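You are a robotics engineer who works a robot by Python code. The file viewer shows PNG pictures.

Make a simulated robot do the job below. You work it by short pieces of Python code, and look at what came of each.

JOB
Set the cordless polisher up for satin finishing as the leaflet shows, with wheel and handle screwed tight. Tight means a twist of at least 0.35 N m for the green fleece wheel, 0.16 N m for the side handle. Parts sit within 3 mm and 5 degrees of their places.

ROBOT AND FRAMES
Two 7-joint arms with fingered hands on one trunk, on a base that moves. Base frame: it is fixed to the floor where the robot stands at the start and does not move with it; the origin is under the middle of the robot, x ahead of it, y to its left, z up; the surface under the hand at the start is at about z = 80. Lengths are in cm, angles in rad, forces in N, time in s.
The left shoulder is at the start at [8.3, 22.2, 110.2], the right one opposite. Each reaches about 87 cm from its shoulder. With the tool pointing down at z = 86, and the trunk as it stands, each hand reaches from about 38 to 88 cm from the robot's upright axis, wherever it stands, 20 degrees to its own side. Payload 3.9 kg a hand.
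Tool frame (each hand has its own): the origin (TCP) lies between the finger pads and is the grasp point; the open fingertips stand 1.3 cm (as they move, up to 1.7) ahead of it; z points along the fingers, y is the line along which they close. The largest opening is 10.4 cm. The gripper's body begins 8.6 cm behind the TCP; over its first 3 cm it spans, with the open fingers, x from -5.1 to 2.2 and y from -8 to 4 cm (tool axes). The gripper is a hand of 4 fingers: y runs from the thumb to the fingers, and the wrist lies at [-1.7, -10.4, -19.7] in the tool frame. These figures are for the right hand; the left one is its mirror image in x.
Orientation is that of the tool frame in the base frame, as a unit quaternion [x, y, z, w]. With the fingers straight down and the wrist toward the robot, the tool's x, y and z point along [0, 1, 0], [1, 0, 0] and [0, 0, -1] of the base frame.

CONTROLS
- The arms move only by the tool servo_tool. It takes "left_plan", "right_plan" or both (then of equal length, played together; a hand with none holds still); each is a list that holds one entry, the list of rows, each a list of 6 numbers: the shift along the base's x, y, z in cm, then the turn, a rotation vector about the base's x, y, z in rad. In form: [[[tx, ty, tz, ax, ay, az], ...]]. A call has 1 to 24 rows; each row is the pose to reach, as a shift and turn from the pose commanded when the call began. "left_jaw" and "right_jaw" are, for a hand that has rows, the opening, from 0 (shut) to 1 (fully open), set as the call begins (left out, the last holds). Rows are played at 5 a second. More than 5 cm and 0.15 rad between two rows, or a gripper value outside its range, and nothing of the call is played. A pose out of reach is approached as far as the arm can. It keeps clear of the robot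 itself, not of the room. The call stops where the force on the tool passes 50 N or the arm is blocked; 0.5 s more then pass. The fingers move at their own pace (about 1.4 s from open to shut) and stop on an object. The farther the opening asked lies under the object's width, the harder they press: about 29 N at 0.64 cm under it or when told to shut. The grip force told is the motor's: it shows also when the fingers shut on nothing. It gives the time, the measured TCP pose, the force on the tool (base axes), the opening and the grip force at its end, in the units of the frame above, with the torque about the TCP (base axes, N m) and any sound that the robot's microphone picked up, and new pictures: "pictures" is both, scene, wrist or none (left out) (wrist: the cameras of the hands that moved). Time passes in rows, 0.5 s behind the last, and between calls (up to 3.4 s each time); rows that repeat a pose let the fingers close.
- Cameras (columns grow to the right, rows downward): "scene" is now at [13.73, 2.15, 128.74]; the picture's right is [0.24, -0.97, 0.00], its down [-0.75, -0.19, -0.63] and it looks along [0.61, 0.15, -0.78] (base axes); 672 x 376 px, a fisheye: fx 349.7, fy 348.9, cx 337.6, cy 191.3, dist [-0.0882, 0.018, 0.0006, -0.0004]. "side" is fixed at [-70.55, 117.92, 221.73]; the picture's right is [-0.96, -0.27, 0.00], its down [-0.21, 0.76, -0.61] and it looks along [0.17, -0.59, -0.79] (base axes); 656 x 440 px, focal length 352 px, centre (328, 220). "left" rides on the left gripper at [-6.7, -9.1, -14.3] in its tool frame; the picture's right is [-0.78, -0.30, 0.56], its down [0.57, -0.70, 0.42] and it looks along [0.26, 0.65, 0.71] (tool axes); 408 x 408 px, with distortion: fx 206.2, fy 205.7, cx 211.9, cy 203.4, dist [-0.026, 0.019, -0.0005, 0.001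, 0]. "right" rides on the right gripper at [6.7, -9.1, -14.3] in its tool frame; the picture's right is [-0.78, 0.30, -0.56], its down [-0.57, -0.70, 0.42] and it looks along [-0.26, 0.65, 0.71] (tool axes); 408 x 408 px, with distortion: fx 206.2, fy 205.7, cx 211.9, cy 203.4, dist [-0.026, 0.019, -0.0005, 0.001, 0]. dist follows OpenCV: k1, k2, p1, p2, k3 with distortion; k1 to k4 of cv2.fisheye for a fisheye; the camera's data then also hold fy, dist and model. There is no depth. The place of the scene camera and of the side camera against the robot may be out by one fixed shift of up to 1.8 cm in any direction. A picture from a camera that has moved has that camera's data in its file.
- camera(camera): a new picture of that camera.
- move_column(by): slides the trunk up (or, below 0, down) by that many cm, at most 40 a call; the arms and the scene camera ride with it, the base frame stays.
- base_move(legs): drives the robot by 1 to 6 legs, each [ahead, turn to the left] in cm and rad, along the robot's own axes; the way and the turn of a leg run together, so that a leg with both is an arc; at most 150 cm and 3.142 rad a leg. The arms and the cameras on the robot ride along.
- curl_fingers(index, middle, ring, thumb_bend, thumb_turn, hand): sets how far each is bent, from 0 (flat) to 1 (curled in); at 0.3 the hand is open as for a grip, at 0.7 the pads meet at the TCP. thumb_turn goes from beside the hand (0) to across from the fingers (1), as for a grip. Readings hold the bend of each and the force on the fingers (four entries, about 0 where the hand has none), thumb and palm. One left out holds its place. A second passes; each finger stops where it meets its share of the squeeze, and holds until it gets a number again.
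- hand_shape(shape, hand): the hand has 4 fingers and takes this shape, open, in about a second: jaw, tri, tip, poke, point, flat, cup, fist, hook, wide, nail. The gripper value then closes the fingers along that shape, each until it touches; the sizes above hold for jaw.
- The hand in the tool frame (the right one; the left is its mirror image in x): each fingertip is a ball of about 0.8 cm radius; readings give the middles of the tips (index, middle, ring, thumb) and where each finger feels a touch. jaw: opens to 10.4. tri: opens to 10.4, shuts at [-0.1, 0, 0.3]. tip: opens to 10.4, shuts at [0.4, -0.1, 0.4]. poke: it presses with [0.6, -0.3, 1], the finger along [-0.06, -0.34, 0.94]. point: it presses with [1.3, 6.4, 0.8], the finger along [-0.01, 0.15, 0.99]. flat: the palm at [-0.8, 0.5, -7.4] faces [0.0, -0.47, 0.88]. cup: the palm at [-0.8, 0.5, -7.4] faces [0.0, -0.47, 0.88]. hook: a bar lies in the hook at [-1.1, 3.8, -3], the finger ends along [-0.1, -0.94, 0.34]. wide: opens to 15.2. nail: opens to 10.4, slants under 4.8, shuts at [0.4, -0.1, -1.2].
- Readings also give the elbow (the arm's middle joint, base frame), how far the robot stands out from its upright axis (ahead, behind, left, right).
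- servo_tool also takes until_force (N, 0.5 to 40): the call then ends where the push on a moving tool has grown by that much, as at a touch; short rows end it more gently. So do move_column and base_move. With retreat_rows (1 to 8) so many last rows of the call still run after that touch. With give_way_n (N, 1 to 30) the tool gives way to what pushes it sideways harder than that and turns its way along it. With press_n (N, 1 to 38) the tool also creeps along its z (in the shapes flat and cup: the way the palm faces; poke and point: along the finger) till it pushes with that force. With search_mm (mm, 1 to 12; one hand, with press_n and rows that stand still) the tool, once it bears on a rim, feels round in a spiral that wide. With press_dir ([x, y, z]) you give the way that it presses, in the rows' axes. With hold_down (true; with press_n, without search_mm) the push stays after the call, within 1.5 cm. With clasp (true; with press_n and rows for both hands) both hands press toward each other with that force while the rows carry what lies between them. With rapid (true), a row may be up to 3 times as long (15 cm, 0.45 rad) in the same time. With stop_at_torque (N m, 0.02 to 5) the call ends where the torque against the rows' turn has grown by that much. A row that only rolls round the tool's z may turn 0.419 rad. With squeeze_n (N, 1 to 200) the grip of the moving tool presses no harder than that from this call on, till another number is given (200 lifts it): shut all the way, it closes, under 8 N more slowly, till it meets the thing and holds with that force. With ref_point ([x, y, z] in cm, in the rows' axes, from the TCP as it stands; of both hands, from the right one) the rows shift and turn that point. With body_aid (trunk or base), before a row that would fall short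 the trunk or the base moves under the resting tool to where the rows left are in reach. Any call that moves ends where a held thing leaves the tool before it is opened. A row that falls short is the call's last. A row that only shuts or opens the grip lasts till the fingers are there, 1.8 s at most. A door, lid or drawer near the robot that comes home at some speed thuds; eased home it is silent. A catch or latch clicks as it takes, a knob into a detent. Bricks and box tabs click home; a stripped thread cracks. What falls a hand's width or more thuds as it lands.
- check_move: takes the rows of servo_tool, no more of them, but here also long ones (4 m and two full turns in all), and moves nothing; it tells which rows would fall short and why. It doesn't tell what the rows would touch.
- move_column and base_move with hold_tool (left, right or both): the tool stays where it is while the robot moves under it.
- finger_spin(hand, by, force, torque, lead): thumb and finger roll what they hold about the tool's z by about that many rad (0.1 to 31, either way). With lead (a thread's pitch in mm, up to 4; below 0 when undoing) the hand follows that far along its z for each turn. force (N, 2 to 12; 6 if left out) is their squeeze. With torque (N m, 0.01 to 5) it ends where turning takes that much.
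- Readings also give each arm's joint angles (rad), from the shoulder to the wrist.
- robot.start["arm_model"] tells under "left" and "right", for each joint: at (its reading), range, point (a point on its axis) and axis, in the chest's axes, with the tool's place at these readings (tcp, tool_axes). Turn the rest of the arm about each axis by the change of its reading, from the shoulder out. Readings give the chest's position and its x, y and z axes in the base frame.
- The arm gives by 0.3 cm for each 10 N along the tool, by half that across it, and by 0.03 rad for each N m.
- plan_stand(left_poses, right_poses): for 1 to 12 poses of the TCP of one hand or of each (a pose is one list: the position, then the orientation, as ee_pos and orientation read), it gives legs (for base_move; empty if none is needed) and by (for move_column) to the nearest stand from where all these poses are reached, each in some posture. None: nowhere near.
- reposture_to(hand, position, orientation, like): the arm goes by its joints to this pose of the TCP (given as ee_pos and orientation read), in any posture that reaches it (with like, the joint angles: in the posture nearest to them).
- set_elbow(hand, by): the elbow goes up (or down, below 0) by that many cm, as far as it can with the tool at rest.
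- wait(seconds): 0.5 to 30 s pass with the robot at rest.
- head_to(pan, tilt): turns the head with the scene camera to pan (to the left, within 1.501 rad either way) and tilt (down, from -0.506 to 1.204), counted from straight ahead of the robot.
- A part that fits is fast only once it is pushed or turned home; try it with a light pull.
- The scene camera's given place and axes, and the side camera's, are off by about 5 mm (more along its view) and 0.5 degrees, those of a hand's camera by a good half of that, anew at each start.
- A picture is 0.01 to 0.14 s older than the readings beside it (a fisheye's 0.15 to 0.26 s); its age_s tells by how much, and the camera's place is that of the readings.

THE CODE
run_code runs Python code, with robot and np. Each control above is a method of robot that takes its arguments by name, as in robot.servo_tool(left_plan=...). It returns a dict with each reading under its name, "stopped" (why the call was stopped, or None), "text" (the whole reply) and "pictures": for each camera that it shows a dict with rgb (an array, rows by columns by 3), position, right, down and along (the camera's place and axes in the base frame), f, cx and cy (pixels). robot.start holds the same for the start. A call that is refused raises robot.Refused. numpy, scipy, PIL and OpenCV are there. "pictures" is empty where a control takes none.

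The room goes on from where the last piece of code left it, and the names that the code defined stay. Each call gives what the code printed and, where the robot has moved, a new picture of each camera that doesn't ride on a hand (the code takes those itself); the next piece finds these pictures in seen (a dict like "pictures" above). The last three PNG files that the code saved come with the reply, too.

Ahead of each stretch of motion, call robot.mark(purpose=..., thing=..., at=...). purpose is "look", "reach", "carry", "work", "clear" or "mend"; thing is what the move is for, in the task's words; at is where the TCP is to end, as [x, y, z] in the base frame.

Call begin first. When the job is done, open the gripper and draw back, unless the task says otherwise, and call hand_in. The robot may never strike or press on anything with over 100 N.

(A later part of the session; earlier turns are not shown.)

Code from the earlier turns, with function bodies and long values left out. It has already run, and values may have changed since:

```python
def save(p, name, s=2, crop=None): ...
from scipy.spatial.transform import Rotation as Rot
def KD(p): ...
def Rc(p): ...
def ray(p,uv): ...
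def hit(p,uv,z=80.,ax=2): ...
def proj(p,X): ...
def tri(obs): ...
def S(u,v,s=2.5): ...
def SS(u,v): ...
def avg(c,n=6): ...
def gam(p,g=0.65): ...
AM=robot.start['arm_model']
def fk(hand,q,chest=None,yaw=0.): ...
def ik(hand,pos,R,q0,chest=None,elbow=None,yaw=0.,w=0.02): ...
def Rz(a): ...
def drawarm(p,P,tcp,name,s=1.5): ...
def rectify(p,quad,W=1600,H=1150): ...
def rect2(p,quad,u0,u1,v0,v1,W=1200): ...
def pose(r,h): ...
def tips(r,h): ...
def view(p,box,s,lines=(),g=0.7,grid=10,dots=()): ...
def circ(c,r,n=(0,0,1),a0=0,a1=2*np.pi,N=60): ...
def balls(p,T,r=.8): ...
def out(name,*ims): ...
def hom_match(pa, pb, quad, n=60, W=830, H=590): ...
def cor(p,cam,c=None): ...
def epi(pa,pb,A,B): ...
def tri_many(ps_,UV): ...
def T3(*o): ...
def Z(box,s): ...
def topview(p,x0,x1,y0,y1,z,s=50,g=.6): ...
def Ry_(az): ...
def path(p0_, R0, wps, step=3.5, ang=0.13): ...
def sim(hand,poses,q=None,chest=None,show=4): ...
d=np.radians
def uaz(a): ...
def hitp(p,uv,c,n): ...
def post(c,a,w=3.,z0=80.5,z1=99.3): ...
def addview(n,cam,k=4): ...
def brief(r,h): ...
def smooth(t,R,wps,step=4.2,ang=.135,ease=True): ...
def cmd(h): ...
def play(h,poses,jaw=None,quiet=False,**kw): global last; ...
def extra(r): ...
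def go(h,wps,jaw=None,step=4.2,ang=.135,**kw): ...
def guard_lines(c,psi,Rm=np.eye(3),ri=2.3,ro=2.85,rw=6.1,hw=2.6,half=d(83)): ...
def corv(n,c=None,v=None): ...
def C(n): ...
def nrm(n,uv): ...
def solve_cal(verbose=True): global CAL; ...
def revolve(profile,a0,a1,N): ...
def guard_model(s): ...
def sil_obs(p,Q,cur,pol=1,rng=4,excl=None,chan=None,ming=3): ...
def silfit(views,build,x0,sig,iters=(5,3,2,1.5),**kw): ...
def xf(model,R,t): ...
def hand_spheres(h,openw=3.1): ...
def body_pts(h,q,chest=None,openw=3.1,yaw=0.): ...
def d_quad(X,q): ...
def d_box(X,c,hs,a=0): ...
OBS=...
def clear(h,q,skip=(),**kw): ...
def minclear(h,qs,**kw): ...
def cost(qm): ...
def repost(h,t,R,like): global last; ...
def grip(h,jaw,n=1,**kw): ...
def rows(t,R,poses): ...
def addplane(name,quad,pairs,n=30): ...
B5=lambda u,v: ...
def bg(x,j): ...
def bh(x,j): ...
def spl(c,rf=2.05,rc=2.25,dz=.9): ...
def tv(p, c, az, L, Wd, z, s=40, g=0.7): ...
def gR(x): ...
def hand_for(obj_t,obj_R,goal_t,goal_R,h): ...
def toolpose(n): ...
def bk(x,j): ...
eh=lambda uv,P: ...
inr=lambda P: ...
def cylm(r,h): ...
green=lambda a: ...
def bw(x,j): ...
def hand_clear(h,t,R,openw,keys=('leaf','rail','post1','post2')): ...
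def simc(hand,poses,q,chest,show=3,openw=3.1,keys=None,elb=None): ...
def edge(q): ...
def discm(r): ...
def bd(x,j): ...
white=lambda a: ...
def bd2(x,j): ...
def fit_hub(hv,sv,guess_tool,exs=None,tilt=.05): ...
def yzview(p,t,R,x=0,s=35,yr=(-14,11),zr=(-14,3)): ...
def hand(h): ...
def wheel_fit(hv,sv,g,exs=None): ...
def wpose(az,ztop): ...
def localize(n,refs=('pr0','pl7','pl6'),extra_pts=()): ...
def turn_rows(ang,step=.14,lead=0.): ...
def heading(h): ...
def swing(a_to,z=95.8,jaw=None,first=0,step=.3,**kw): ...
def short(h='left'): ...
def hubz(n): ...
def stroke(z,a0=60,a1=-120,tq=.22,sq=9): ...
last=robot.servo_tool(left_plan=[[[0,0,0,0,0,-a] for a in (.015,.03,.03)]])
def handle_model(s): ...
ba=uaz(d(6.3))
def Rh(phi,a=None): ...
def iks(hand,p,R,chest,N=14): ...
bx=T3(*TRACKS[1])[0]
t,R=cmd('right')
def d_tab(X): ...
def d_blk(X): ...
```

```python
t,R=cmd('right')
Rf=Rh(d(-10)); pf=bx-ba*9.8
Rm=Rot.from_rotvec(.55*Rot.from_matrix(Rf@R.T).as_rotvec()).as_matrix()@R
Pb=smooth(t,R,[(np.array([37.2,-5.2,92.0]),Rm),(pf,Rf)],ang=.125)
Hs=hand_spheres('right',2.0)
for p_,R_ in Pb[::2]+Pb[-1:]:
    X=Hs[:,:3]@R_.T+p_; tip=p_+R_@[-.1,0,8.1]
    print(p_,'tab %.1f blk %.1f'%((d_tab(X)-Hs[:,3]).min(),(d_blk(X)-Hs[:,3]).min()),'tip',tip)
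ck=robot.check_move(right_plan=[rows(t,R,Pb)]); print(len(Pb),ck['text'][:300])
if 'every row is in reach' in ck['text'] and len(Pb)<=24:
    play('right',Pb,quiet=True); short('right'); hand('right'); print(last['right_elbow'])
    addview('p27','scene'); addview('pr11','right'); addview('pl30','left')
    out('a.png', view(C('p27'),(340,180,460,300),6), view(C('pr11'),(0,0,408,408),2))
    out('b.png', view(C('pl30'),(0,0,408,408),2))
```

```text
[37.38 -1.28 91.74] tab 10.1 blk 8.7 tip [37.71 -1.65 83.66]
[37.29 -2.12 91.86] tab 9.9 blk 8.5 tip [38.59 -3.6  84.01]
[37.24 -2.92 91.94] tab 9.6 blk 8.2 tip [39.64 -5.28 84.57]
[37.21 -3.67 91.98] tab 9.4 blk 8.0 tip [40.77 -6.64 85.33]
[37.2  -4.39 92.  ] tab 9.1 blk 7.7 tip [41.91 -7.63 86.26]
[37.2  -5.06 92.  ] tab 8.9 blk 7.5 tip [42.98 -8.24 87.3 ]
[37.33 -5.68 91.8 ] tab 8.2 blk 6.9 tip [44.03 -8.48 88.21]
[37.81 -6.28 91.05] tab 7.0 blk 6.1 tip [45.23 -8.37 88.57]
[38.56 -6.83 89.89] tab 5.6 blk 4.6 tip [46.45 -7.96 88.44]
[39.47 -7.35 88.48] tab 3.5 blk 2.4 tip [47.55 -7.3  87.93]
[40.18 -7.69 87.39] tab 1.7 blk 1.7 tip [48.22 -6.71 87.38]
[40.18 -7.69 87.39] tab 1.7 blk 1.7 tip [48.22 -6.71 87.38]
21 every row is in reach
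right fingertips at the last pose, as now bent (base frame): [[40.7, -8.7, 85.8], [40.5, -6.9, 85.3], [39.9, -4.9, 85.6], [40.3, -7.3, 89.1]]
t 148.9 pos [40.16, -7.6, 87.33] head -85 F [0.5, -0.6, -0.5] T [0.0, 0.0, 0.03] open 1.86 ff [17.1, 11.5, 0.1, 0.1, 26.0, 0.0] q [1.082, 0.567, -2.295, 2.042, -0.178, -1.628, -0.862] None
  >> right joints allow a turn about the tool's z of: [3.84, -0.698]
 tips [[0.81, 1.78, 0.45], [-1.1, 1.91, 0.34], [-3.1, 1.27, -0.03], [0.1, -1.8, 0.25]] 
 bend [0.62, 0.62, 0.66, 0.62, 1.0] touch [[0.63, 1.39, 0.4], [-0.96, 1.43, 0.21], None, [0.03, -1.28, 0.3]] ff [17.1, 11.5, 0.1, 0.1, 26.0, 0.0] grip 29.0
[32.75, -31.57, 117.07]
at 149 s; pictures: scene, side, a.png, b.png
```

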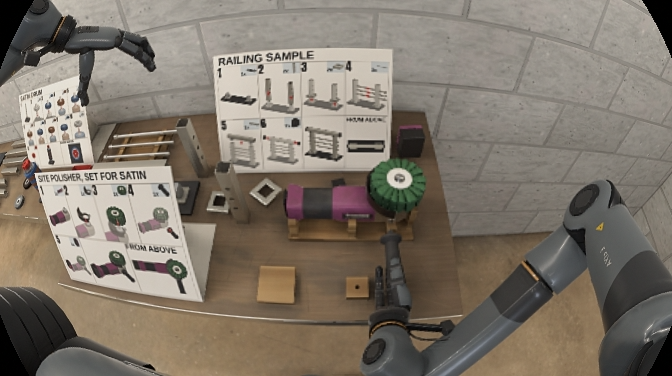

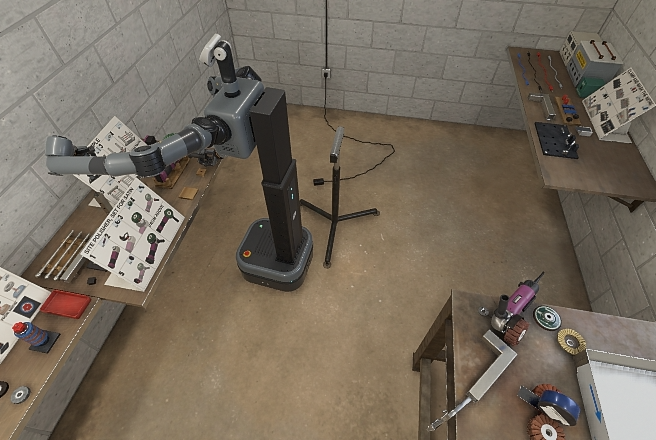

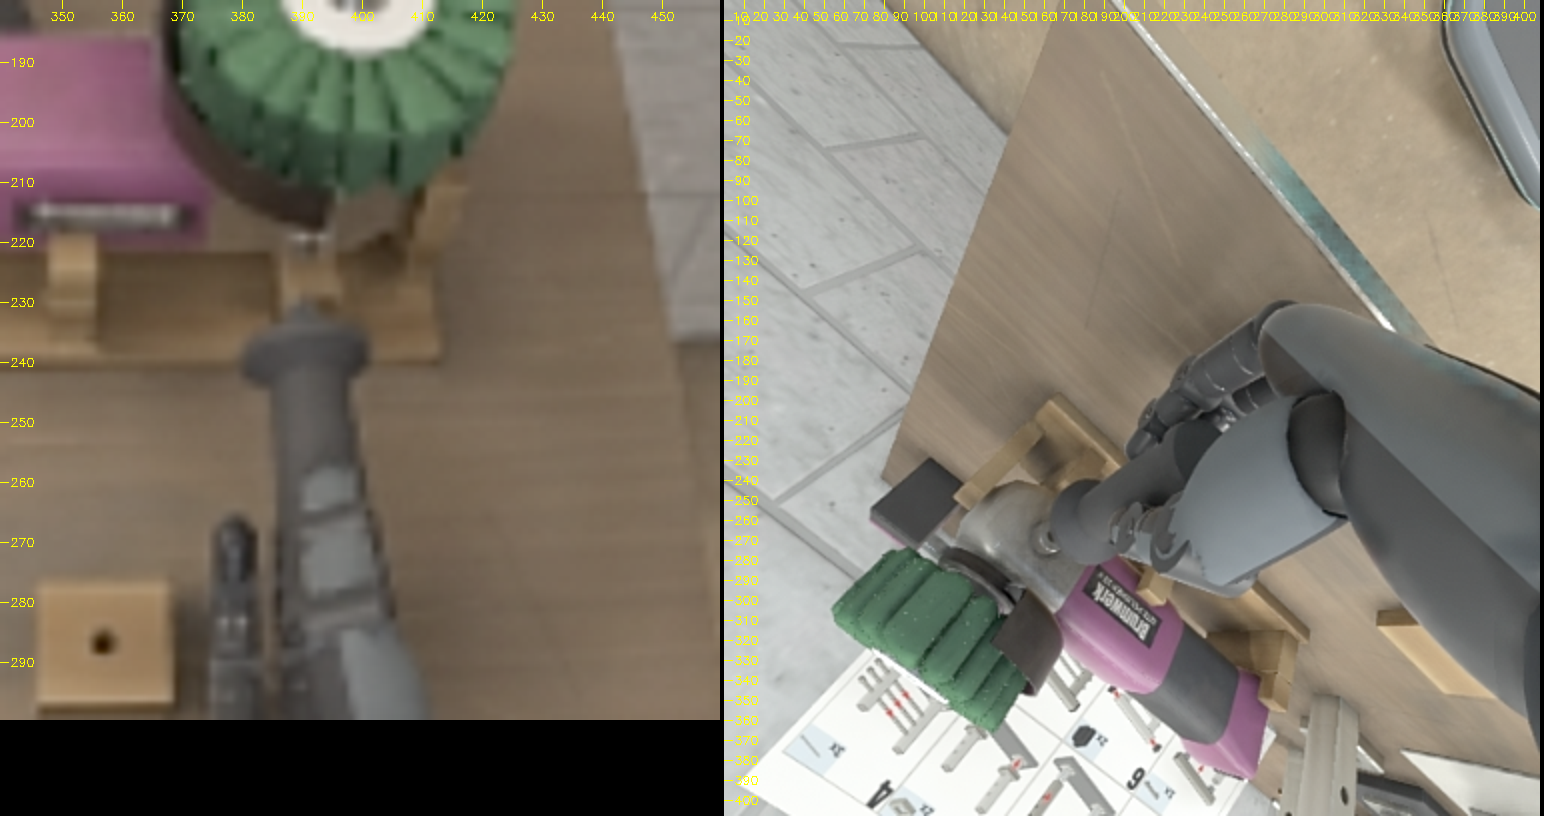

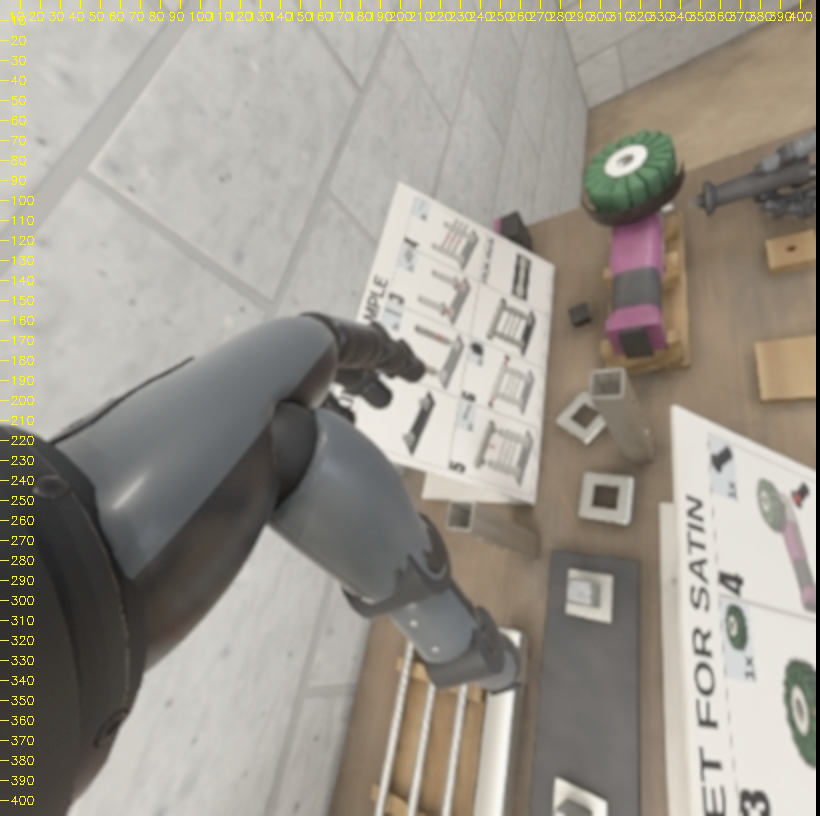

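```python
for n_ in ('p27','pl30','pr11'):
    try: localize(n_)
    except Exception as e: print(n_,e)
t,R=cmd('right')
def hlines(c,a,zf=5.8,tf=.4,zs=8.0):
    return [circ(c+a*zf,2.15,a),circ(c+a*(zf+tf),2.15,a),circ(c+a*zf,1.3,a),circ(c+a*zs,.4,a),circ(bx,.88,ba),circ(bx,.42,ba)]
c_=t+R@[-.1,0,0]
L=hlines(c_,R[:,2])
out('a.png', view(C('p27'),(370,205,415,255),15,L), view(C('pr11'),(145,230,205,290),12,L))
out('b.png', view(C('pl30'),(322,80,372,120),16,L),view(C('pl30'),(322,80,372,120),16))
out('c.png', view(C('p27'),(370,205,415,255),15), view(C('pr11'),(145,230,205,290),12))
```

```text
p27 108 drot mrad [0.02 0.32 0.09] dpos [ 0.02 -0.04 -0.04] res 0.09299742863500882
pl30 92 drot mrad [-0.22  1.32  0.37] dpos [-0.03 -0.07 -0.07] res 0.07577044462021833
pr11 42 drot mrad [-0.05  1.36 -0.16] dpos [-0.05  0.09 -0.08] res 0.09562267126801771
at 149 s; pictures: a.png, b.png, c.png
```

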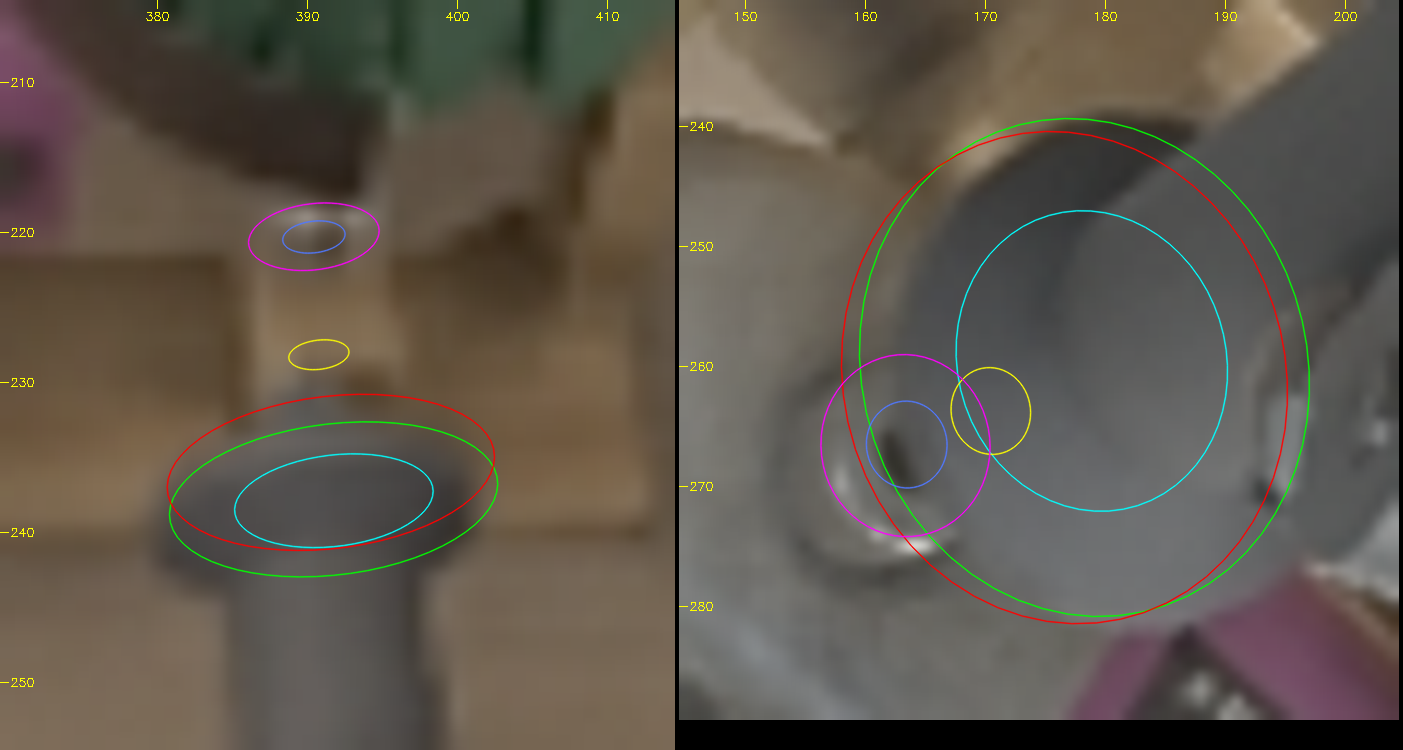

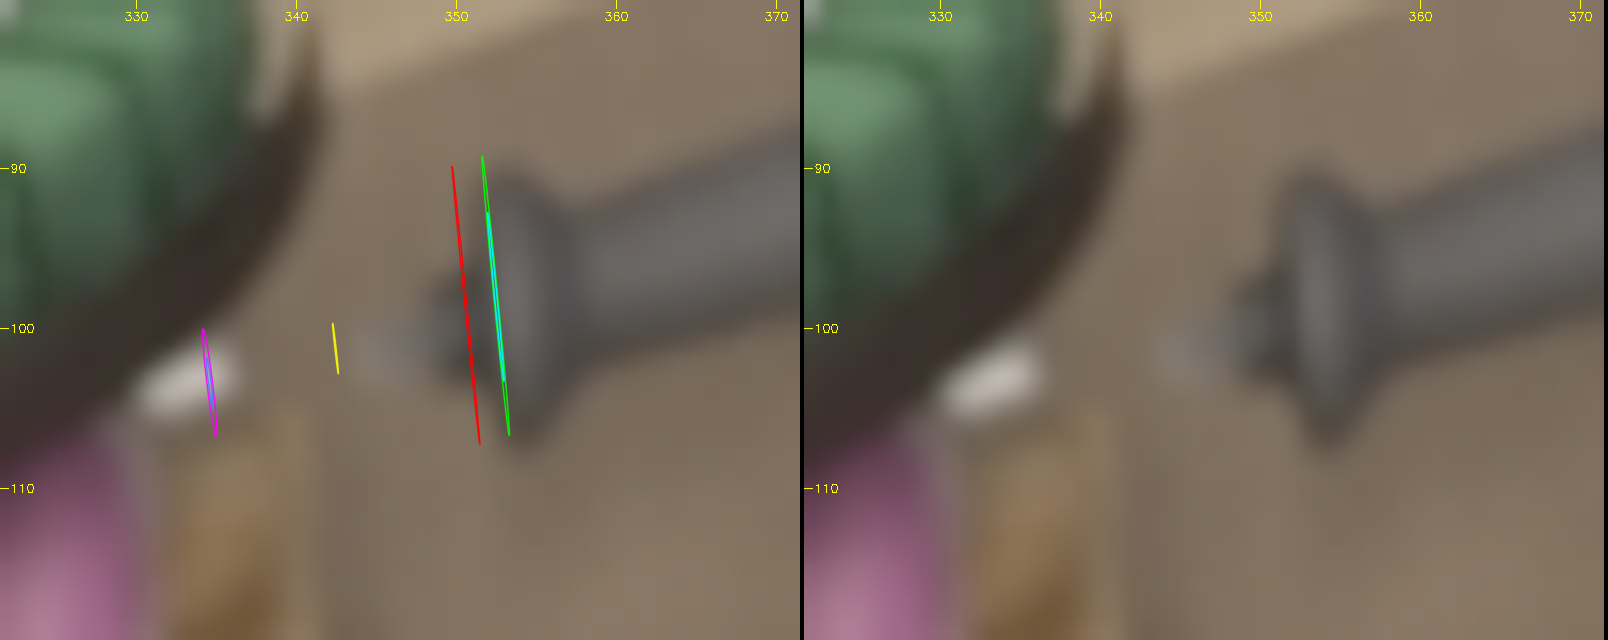

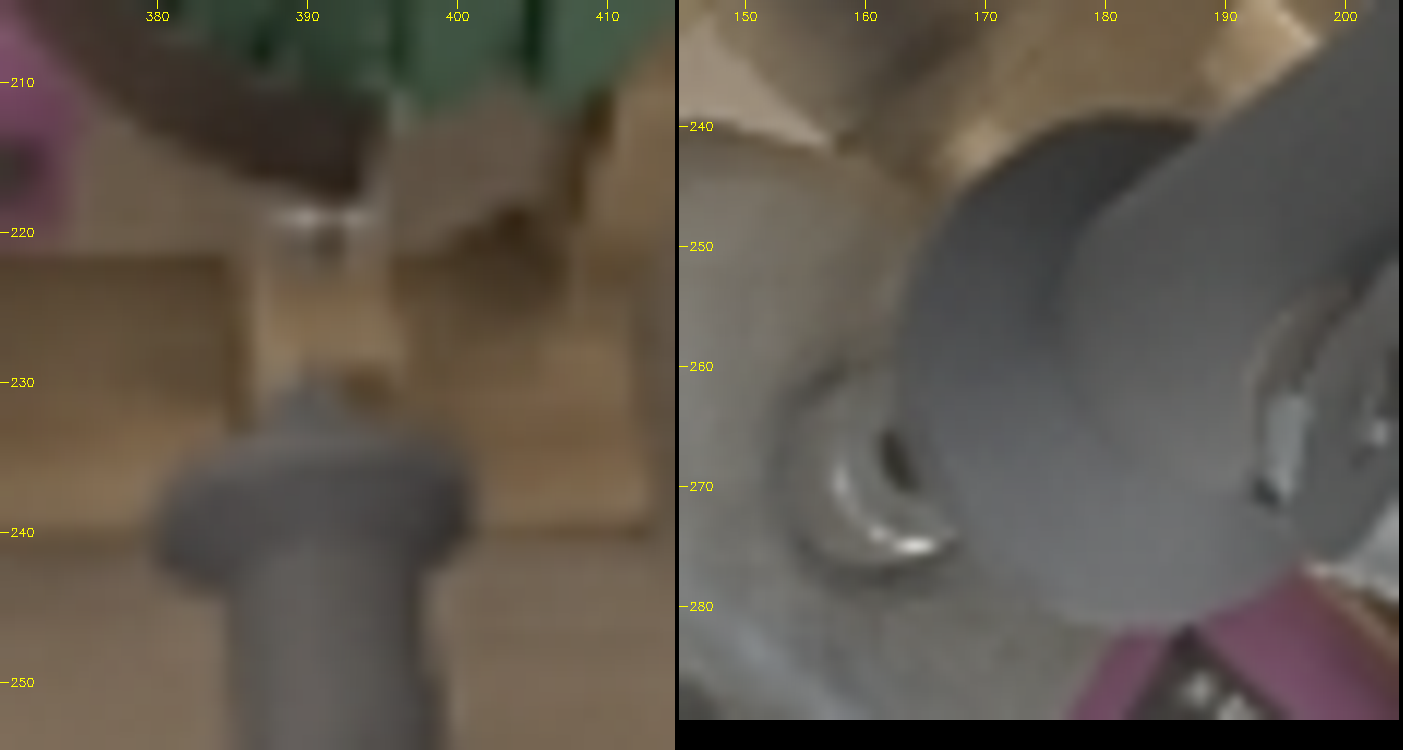

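```python
def hm2(s):
    zf,rf,tf,rb,zc,rc,zs=s
    Q,c=revolve([(.01,2.0),(rb+.1,2.0),(rb,zf-.7),(rf,zf),(rf,zf+tf),(rc,zf+tf+.01),(rc,zc),(.4,zc+.01),(.4,zs),(.01,zs)],0,2*np.pi,41)
    extra_=[c[1]*(1-k)+c[2]*k for k in (.35,.55,.75)]
    return Q,[c[3],c[4],c[6],c[8]]+extra_
def bh2(x,j):
    o=t+R@[x[0],x[1],0]; f=t+R@[x[2],x[3],5.6]; a=(f-o)/np.linalg.norm(f-o)
    Ra=Rot.align_vectors([a],[[0,0,1]])[0].as_matrix()
    return xf(hm2(x[4:]),Ra,o)
x0=[-.1,0,-.3,.15,5.35,2.15,.35,1.3,6.5,.85,7.7]; sg=[.1,.1,.3,.3,.3,.1,.15,.1,.3,.1,.3]
vs=[C('p27'),C('pr11'),C('pl30')]
x,O=silfit(vs,bh2,x0,sg,iters=(2.5,2,1.5,1.2))
print(x)
L=bh2(x,0)[1][:4]+[circ(bx,.88,ba),circ(bx,.42,ba)]
out('a.png', view(C('p27'),(370,205,415,255),15,L), view(C('pr11'),(145,230,205,290),12,L))
out('b.png', view(C('pl30'),(322,80,372,120),16,L))
```

```text
n [55, 17, 60] med res 0.19
[-0.31  0.04 -0.37  0.17  5.38  2.07  0.65  1.34  6.65  0.82  7.5 ]
at 149 s; pictures: a.png, b.png
```

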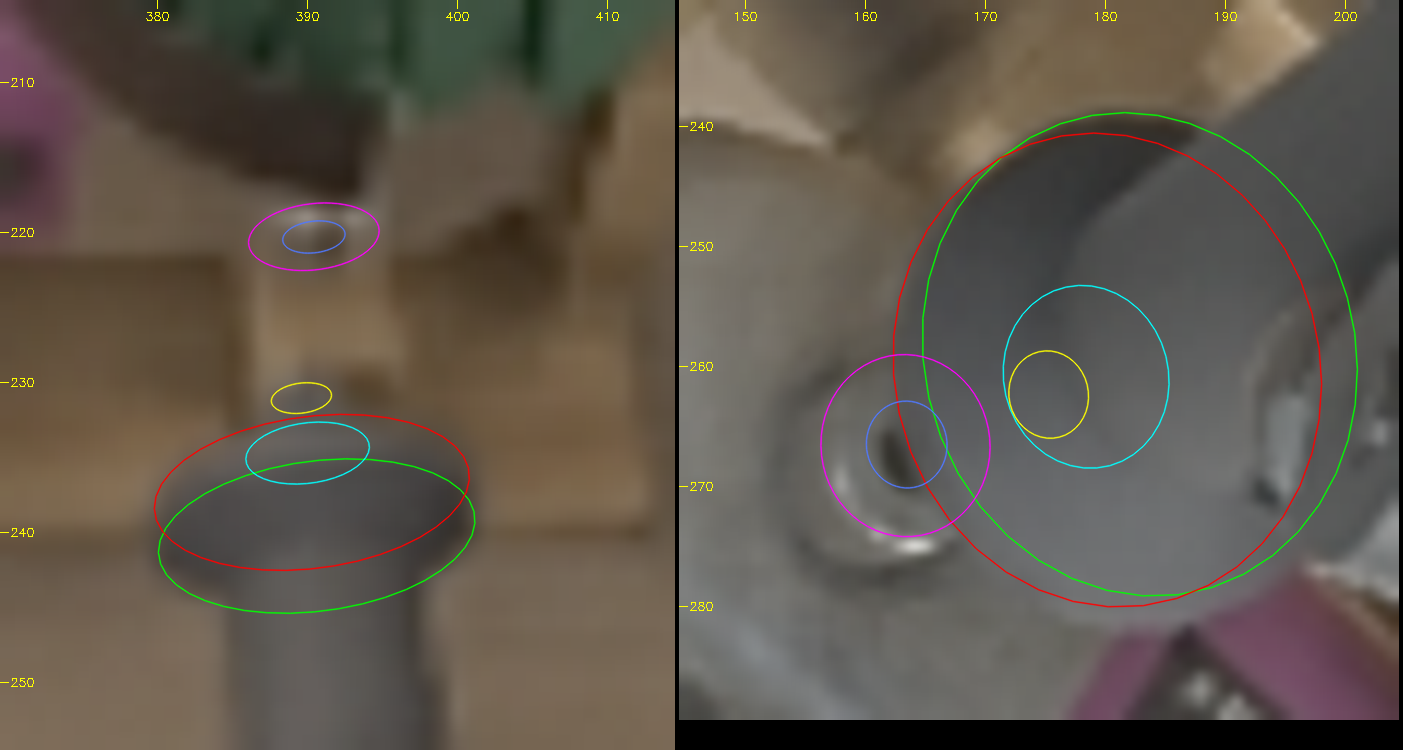

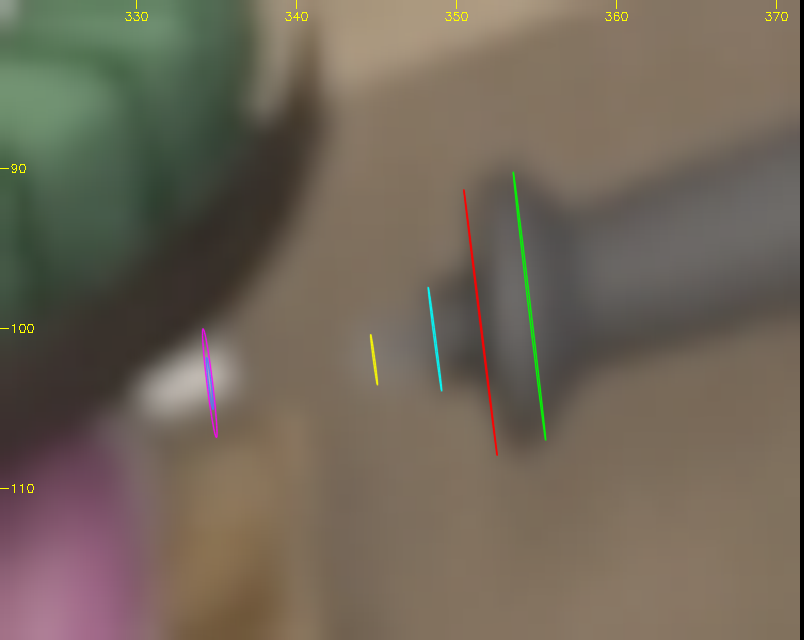

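```python
HO=np.array([-.25,.13,0]); HA=np.array([-.12,.02,5.6]); HA/=np.linalg.norm(HA)
RA=Rot.align_vectors([[0,0,1]],[HA])[0].as_matrix()   # handle axis -> z
bx2=bx+[0,-.02,.04]
def hpose(dist,phi):
    Rr=Rh(phi)@RA; return bx2-ba*dist-Rr@HO,Rr
def hstate():
    t,R=pose(last,'right'); o=t+R@HO; lat=np.cross([0,0,1],ba)
    tip=o+R@HA*7.6
    y=R[:,1]; ph=np.degrees(np.arctan2(y@lat,-y[2]))
    print('dist %.2f phi %.0f  grip off (l,up) %.2f %.2f tip off %.2f %.2f'%((bx2-o)@ba,ph,(o-bx2)@lat,(o-bx2)[2],(tip-bx2)@lat,(tip-bx2)[2]),'F',np.round([np.array(last['right_force'])@v for v in (ba,lat,[0,0,1])],1),'Tax %.3f'%(np.array(last['right_wrist_torque'])@ba),last['right_wrist_torque'],'ff',last['right_finger forces'],last['stopped']); extra(last)
robot.mark(purpose='carry',thing='side handle',at=[float(v) for v in hpose(7.2,d(-10))[0]])
play('right',[hpose(z,d(-10)) for z in (9.2,8.6,8.2,7.95,7.75,7.55,7.35,7.15,6.95,6.75)],quiet=True,until_force=2.5)
hstate()
addview('p28','scene'); addview('pr12','right'); addview('pl31','left')
out('a.png', view(C('p28'),(370,205,415,255),15), view(C('pl31'),(322,80,372,120),16))
```

```text
dist 7.55 phi -10  grip off (l,up) 0.02 0.04 tip off 0.05 0.01 F [0.3 1.6 2.6] Tax 0.026 [0.02, 0.06, -0.06] ff [17.5, 12.2, 0.1, 0.0, 27.8, 0.1] stopped in row 7 (right hand): the force on the tool changed by as much as was asked; the commanded pose now lies on the row's line, as far along as the tool got
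  >> right joints allow a turn about the tool's z of: [3.665, -0.698]
  >> stopped in row 7 (right hand): the force on the tool changed by as much as was asked; the commanded pose now lies on the row's line, as far along as the tool got
at 151 s; pictures: scene, side, a.png
```

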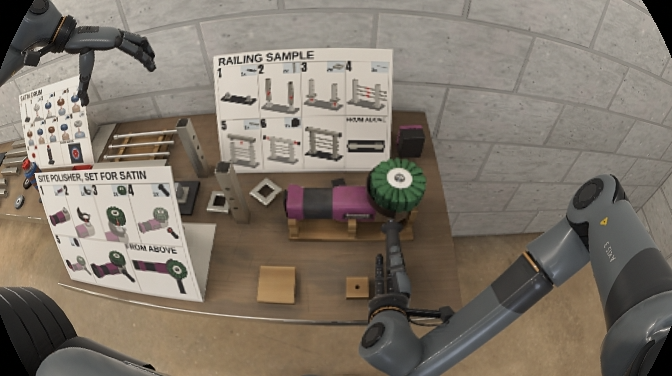

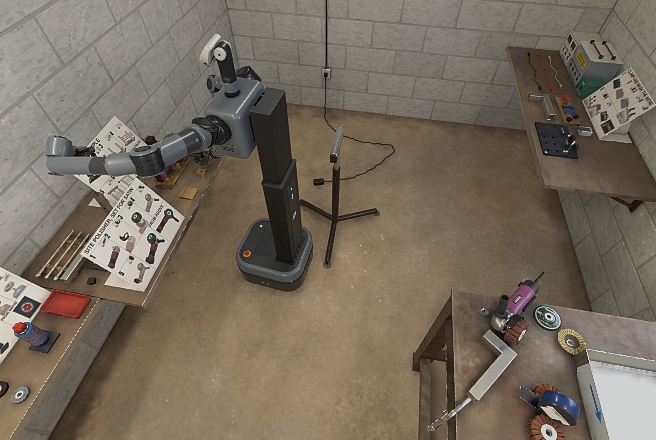

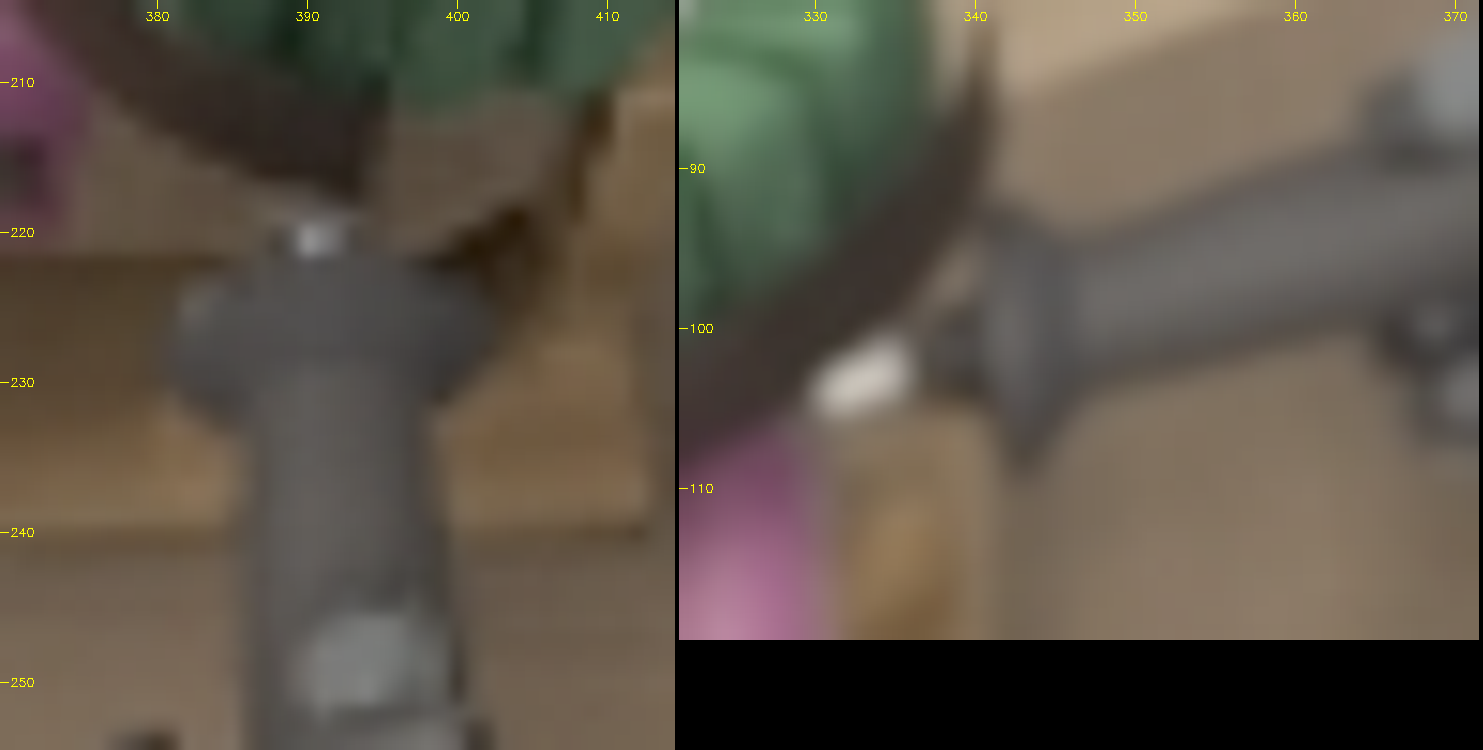

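```python
last=robot.wait(seconds=1.0); hstate(); print(last['right_mean force']); hand('right')
for n_ in ('p28','pl31','pr12'): localize(n_)
t,R=pose(last,'right')
x0=[-.25,.13,-.37,.17,5.38,2.1,.6,1.34,6.65,.82,7.5]; sg=[.1,.1,.3,.3,.2,.05,.1,.05,.1,.05,.05]
vs=[C('p28'),C('pl31')]
x,O=silfit(vs,bh2,x0,sg,iters=(2,1.5,1.2)); print(x)
L=bh2(x,0)[1][:4]+[circ(bx,.88,ba),circ(bx,.42,ba)]
out('a.png', view(C('p28'),(370,205,415,255),15,L), view(C('pl31'),(322,80,372,120),16,L))
out('b.png', view(C('p28'),(330,200,450,330),6), view(C('pr12'),(120,170,280,320),5,L))
out('c.png', view(C('pl31'),(310,60,408,150),9))
```

```text
dist 7.55 phi -10  grip off (l,up) 0.01 0.03 tip off 0.04 0.00 F [-0.4  1.3  2.5] Tax 0.067 [0.06, 0.07, -0.03] ff [17.2, 12.5, 0.1, 0.0, 28.0, 0.0] None
[-0.18, 1.56, 2.61]
 tips [[0.84, 1.7, 0.43], [-1.1, 1.91, 0.34], [-3.1, 1.27, -0.03], [-0.11, -1.76, 0.25]] 
 bend [0.63, 0.62, 0.66, 0.62, 1.0] touch [[0.53, 1.35, 0.38], [-0.94, 1.33, 0.3], None, [-0.06, -1.34, 0.33]] ff [17.2, 12.5, 0.1, 0.0, 28.0, 0.0] grip 28.9
p28 108 drot mrad [-0.    0.34  0.28] dpos [ 0.04 -0.04 -0.06] res 0.08890953427460602
pl31 91 drot mrad [-0.3   1.22  0.39] dpos [-0.02 -0.06 -0.08] res 0.07539166592144399
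pr12 42 drot mrad [-0.96  1.1  -0.01] dpos [0.02 0.12 0.01] res 0.13447068824945063
n [43, 64] med res 0.24
[-0.29  0.12 -0.36  0.46  5.63  2.07  0.51  1.33  6.59  0.82  7.28]
at 152 s; pictures: scene, side, a.png, b.png, c.png
```

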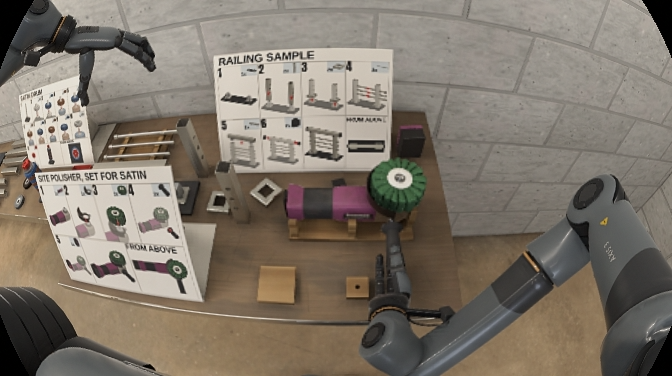

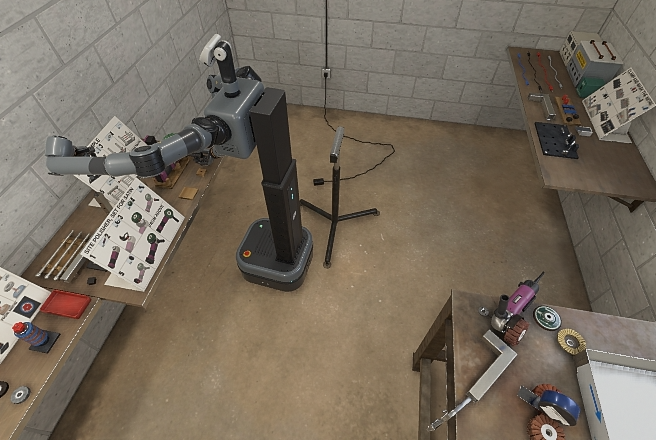

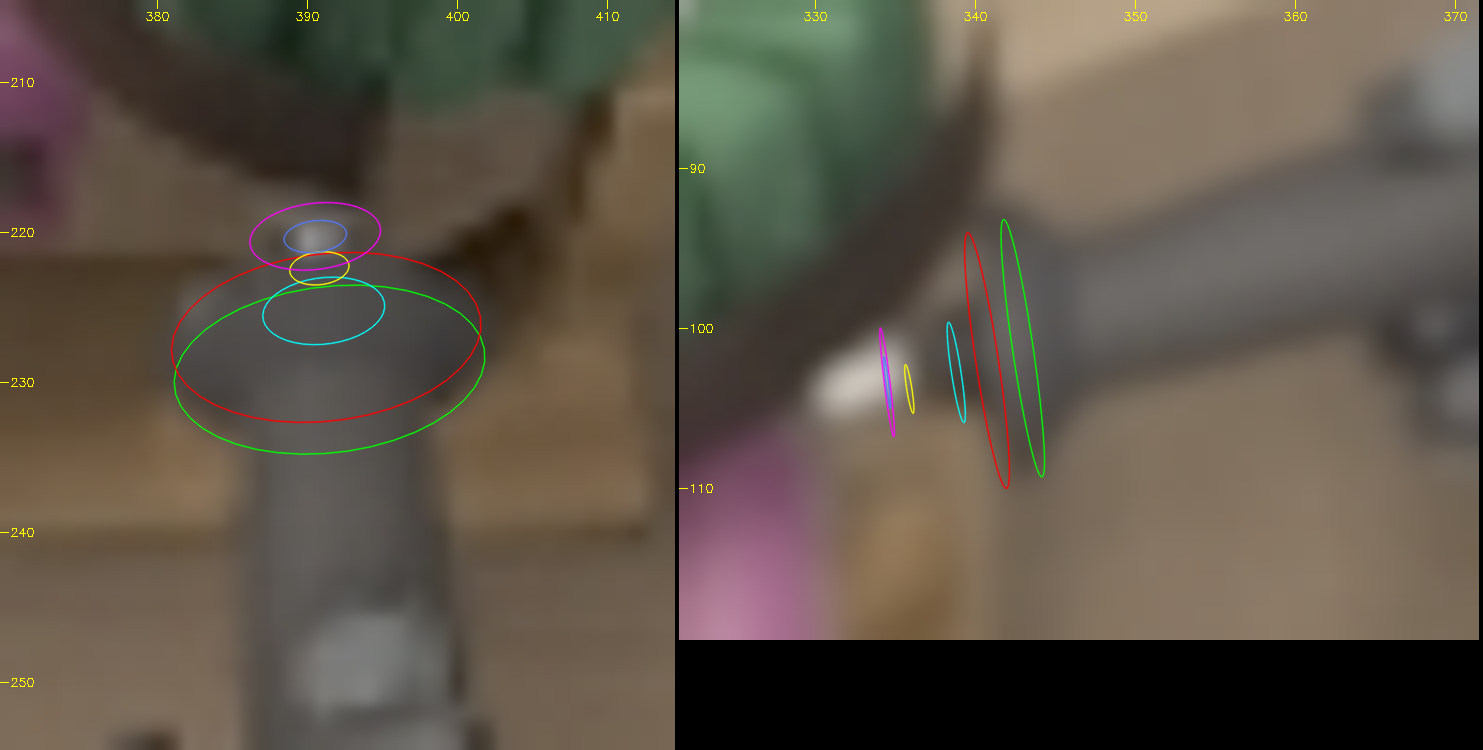

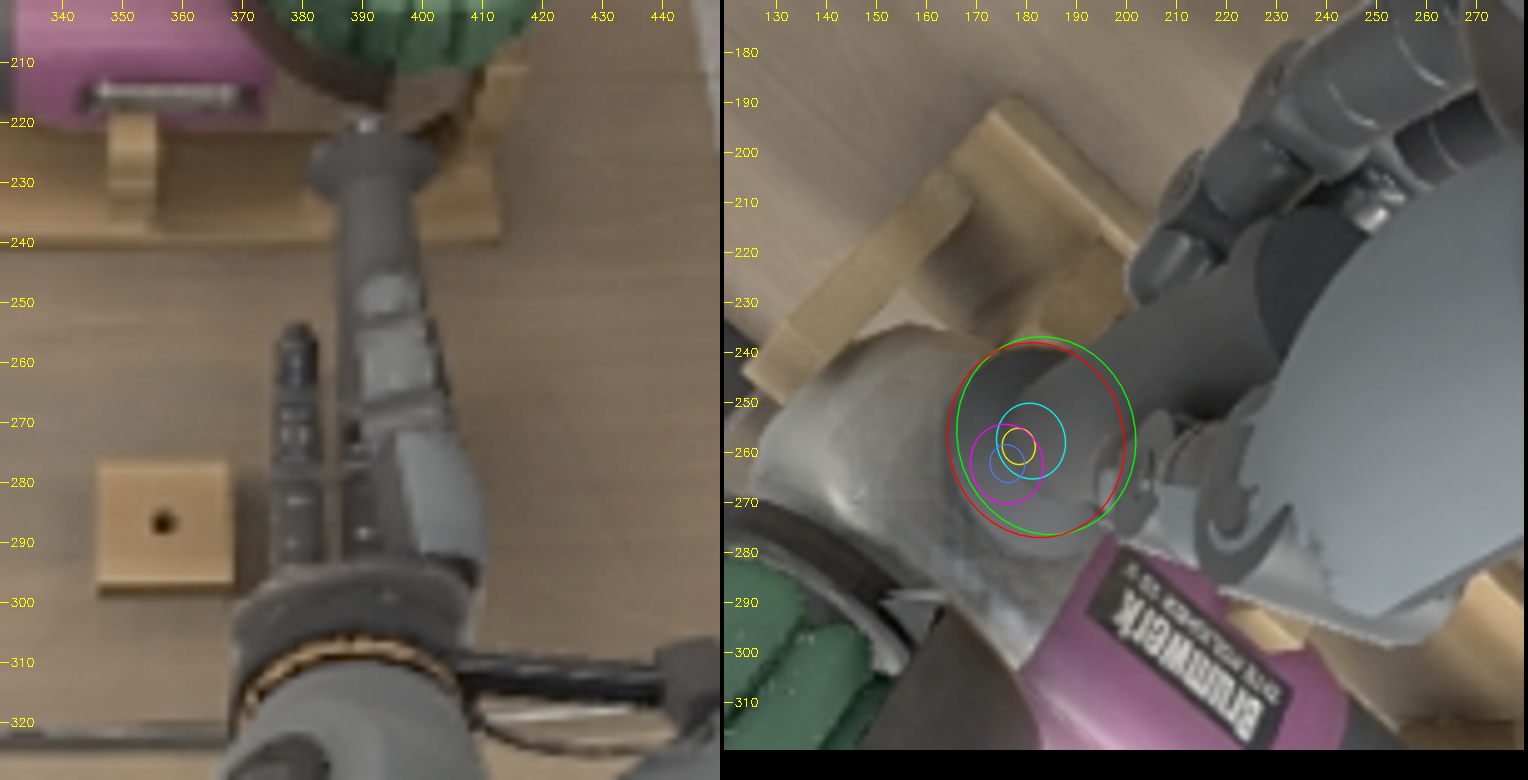

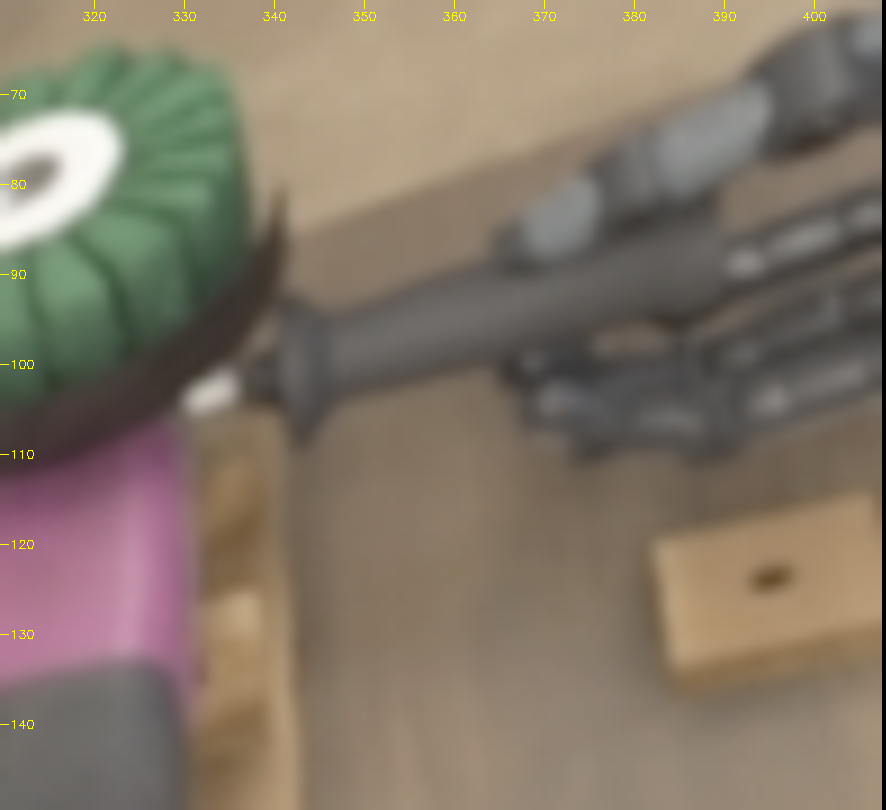

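```python
lat=np.cross([0,0,1],ba)
bx2=bx2+lat*.05+[0,0,.08]
def hdist():
    t,R=pose(last,'right'); return float((bx2-(t+R@HO))@ba)
robot.mark(purpose='work',thing='side handle',at=[float(v) for v in hpose(7.3,d(70))[0]])
z0=hdist()
phs=[-10,-10,-6,1,8,15,22,29,36,43,50,57,64,68,70]
play('right',[hpose(z0,d(p_)) for p_ in phs],quiet=True,press_n=3,press_dir=[float(v) for v in ba],stop_at_torque=.15)
hstate(); hand('right'); print(last['right_joint angles'])
addview('p29','scene'); addview('pr13','right'); addview('pl32','left')
out('a.png', view(C('p29'),(370,205,415,255),15), view(C('pl32'),(322,80,372,120),16))
out('b.png', view(C('p29'),(330,200,490,376),5), view(C('pr13'),(0,0,408,408),2))
```

```text
dist 7.41 phi 70  grip off (l,up) -0.11 -0.02 tip off -0.13 -0.07 F [-3.7  0.4 -0.1] Tax -0.026 [-0.02, -0.06, 0.0] ff [16.6, 13.0, 0.0, 0.0, 23.8, 0.0] None
  >> right joints allow a turn about the tool's z of: [2.443, -2.443]
 tips [[0.84, 1.7, 0.43], [-1.1, 1.91, 0.34], [-3.1, 1.27, -0.03], [0.05, -1.79, 0.29]] 
 bend [0.64, 0.62, 0.66, 0.62, 1.0] touch [[0.48, 1.31, 0.43], [-0.93, 1.38, 0.23], None, [-0.16, -1.25, 0.28]] ff [16.6, 13.0, 0.0, 0.0, 23.8, 0.0] grip 29.0
[0.911, 0.93, -2.131, 1.794, -1.333, -1.045, 0.693]
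at 155 s; pictures: scene, side, a.png, b.png
```

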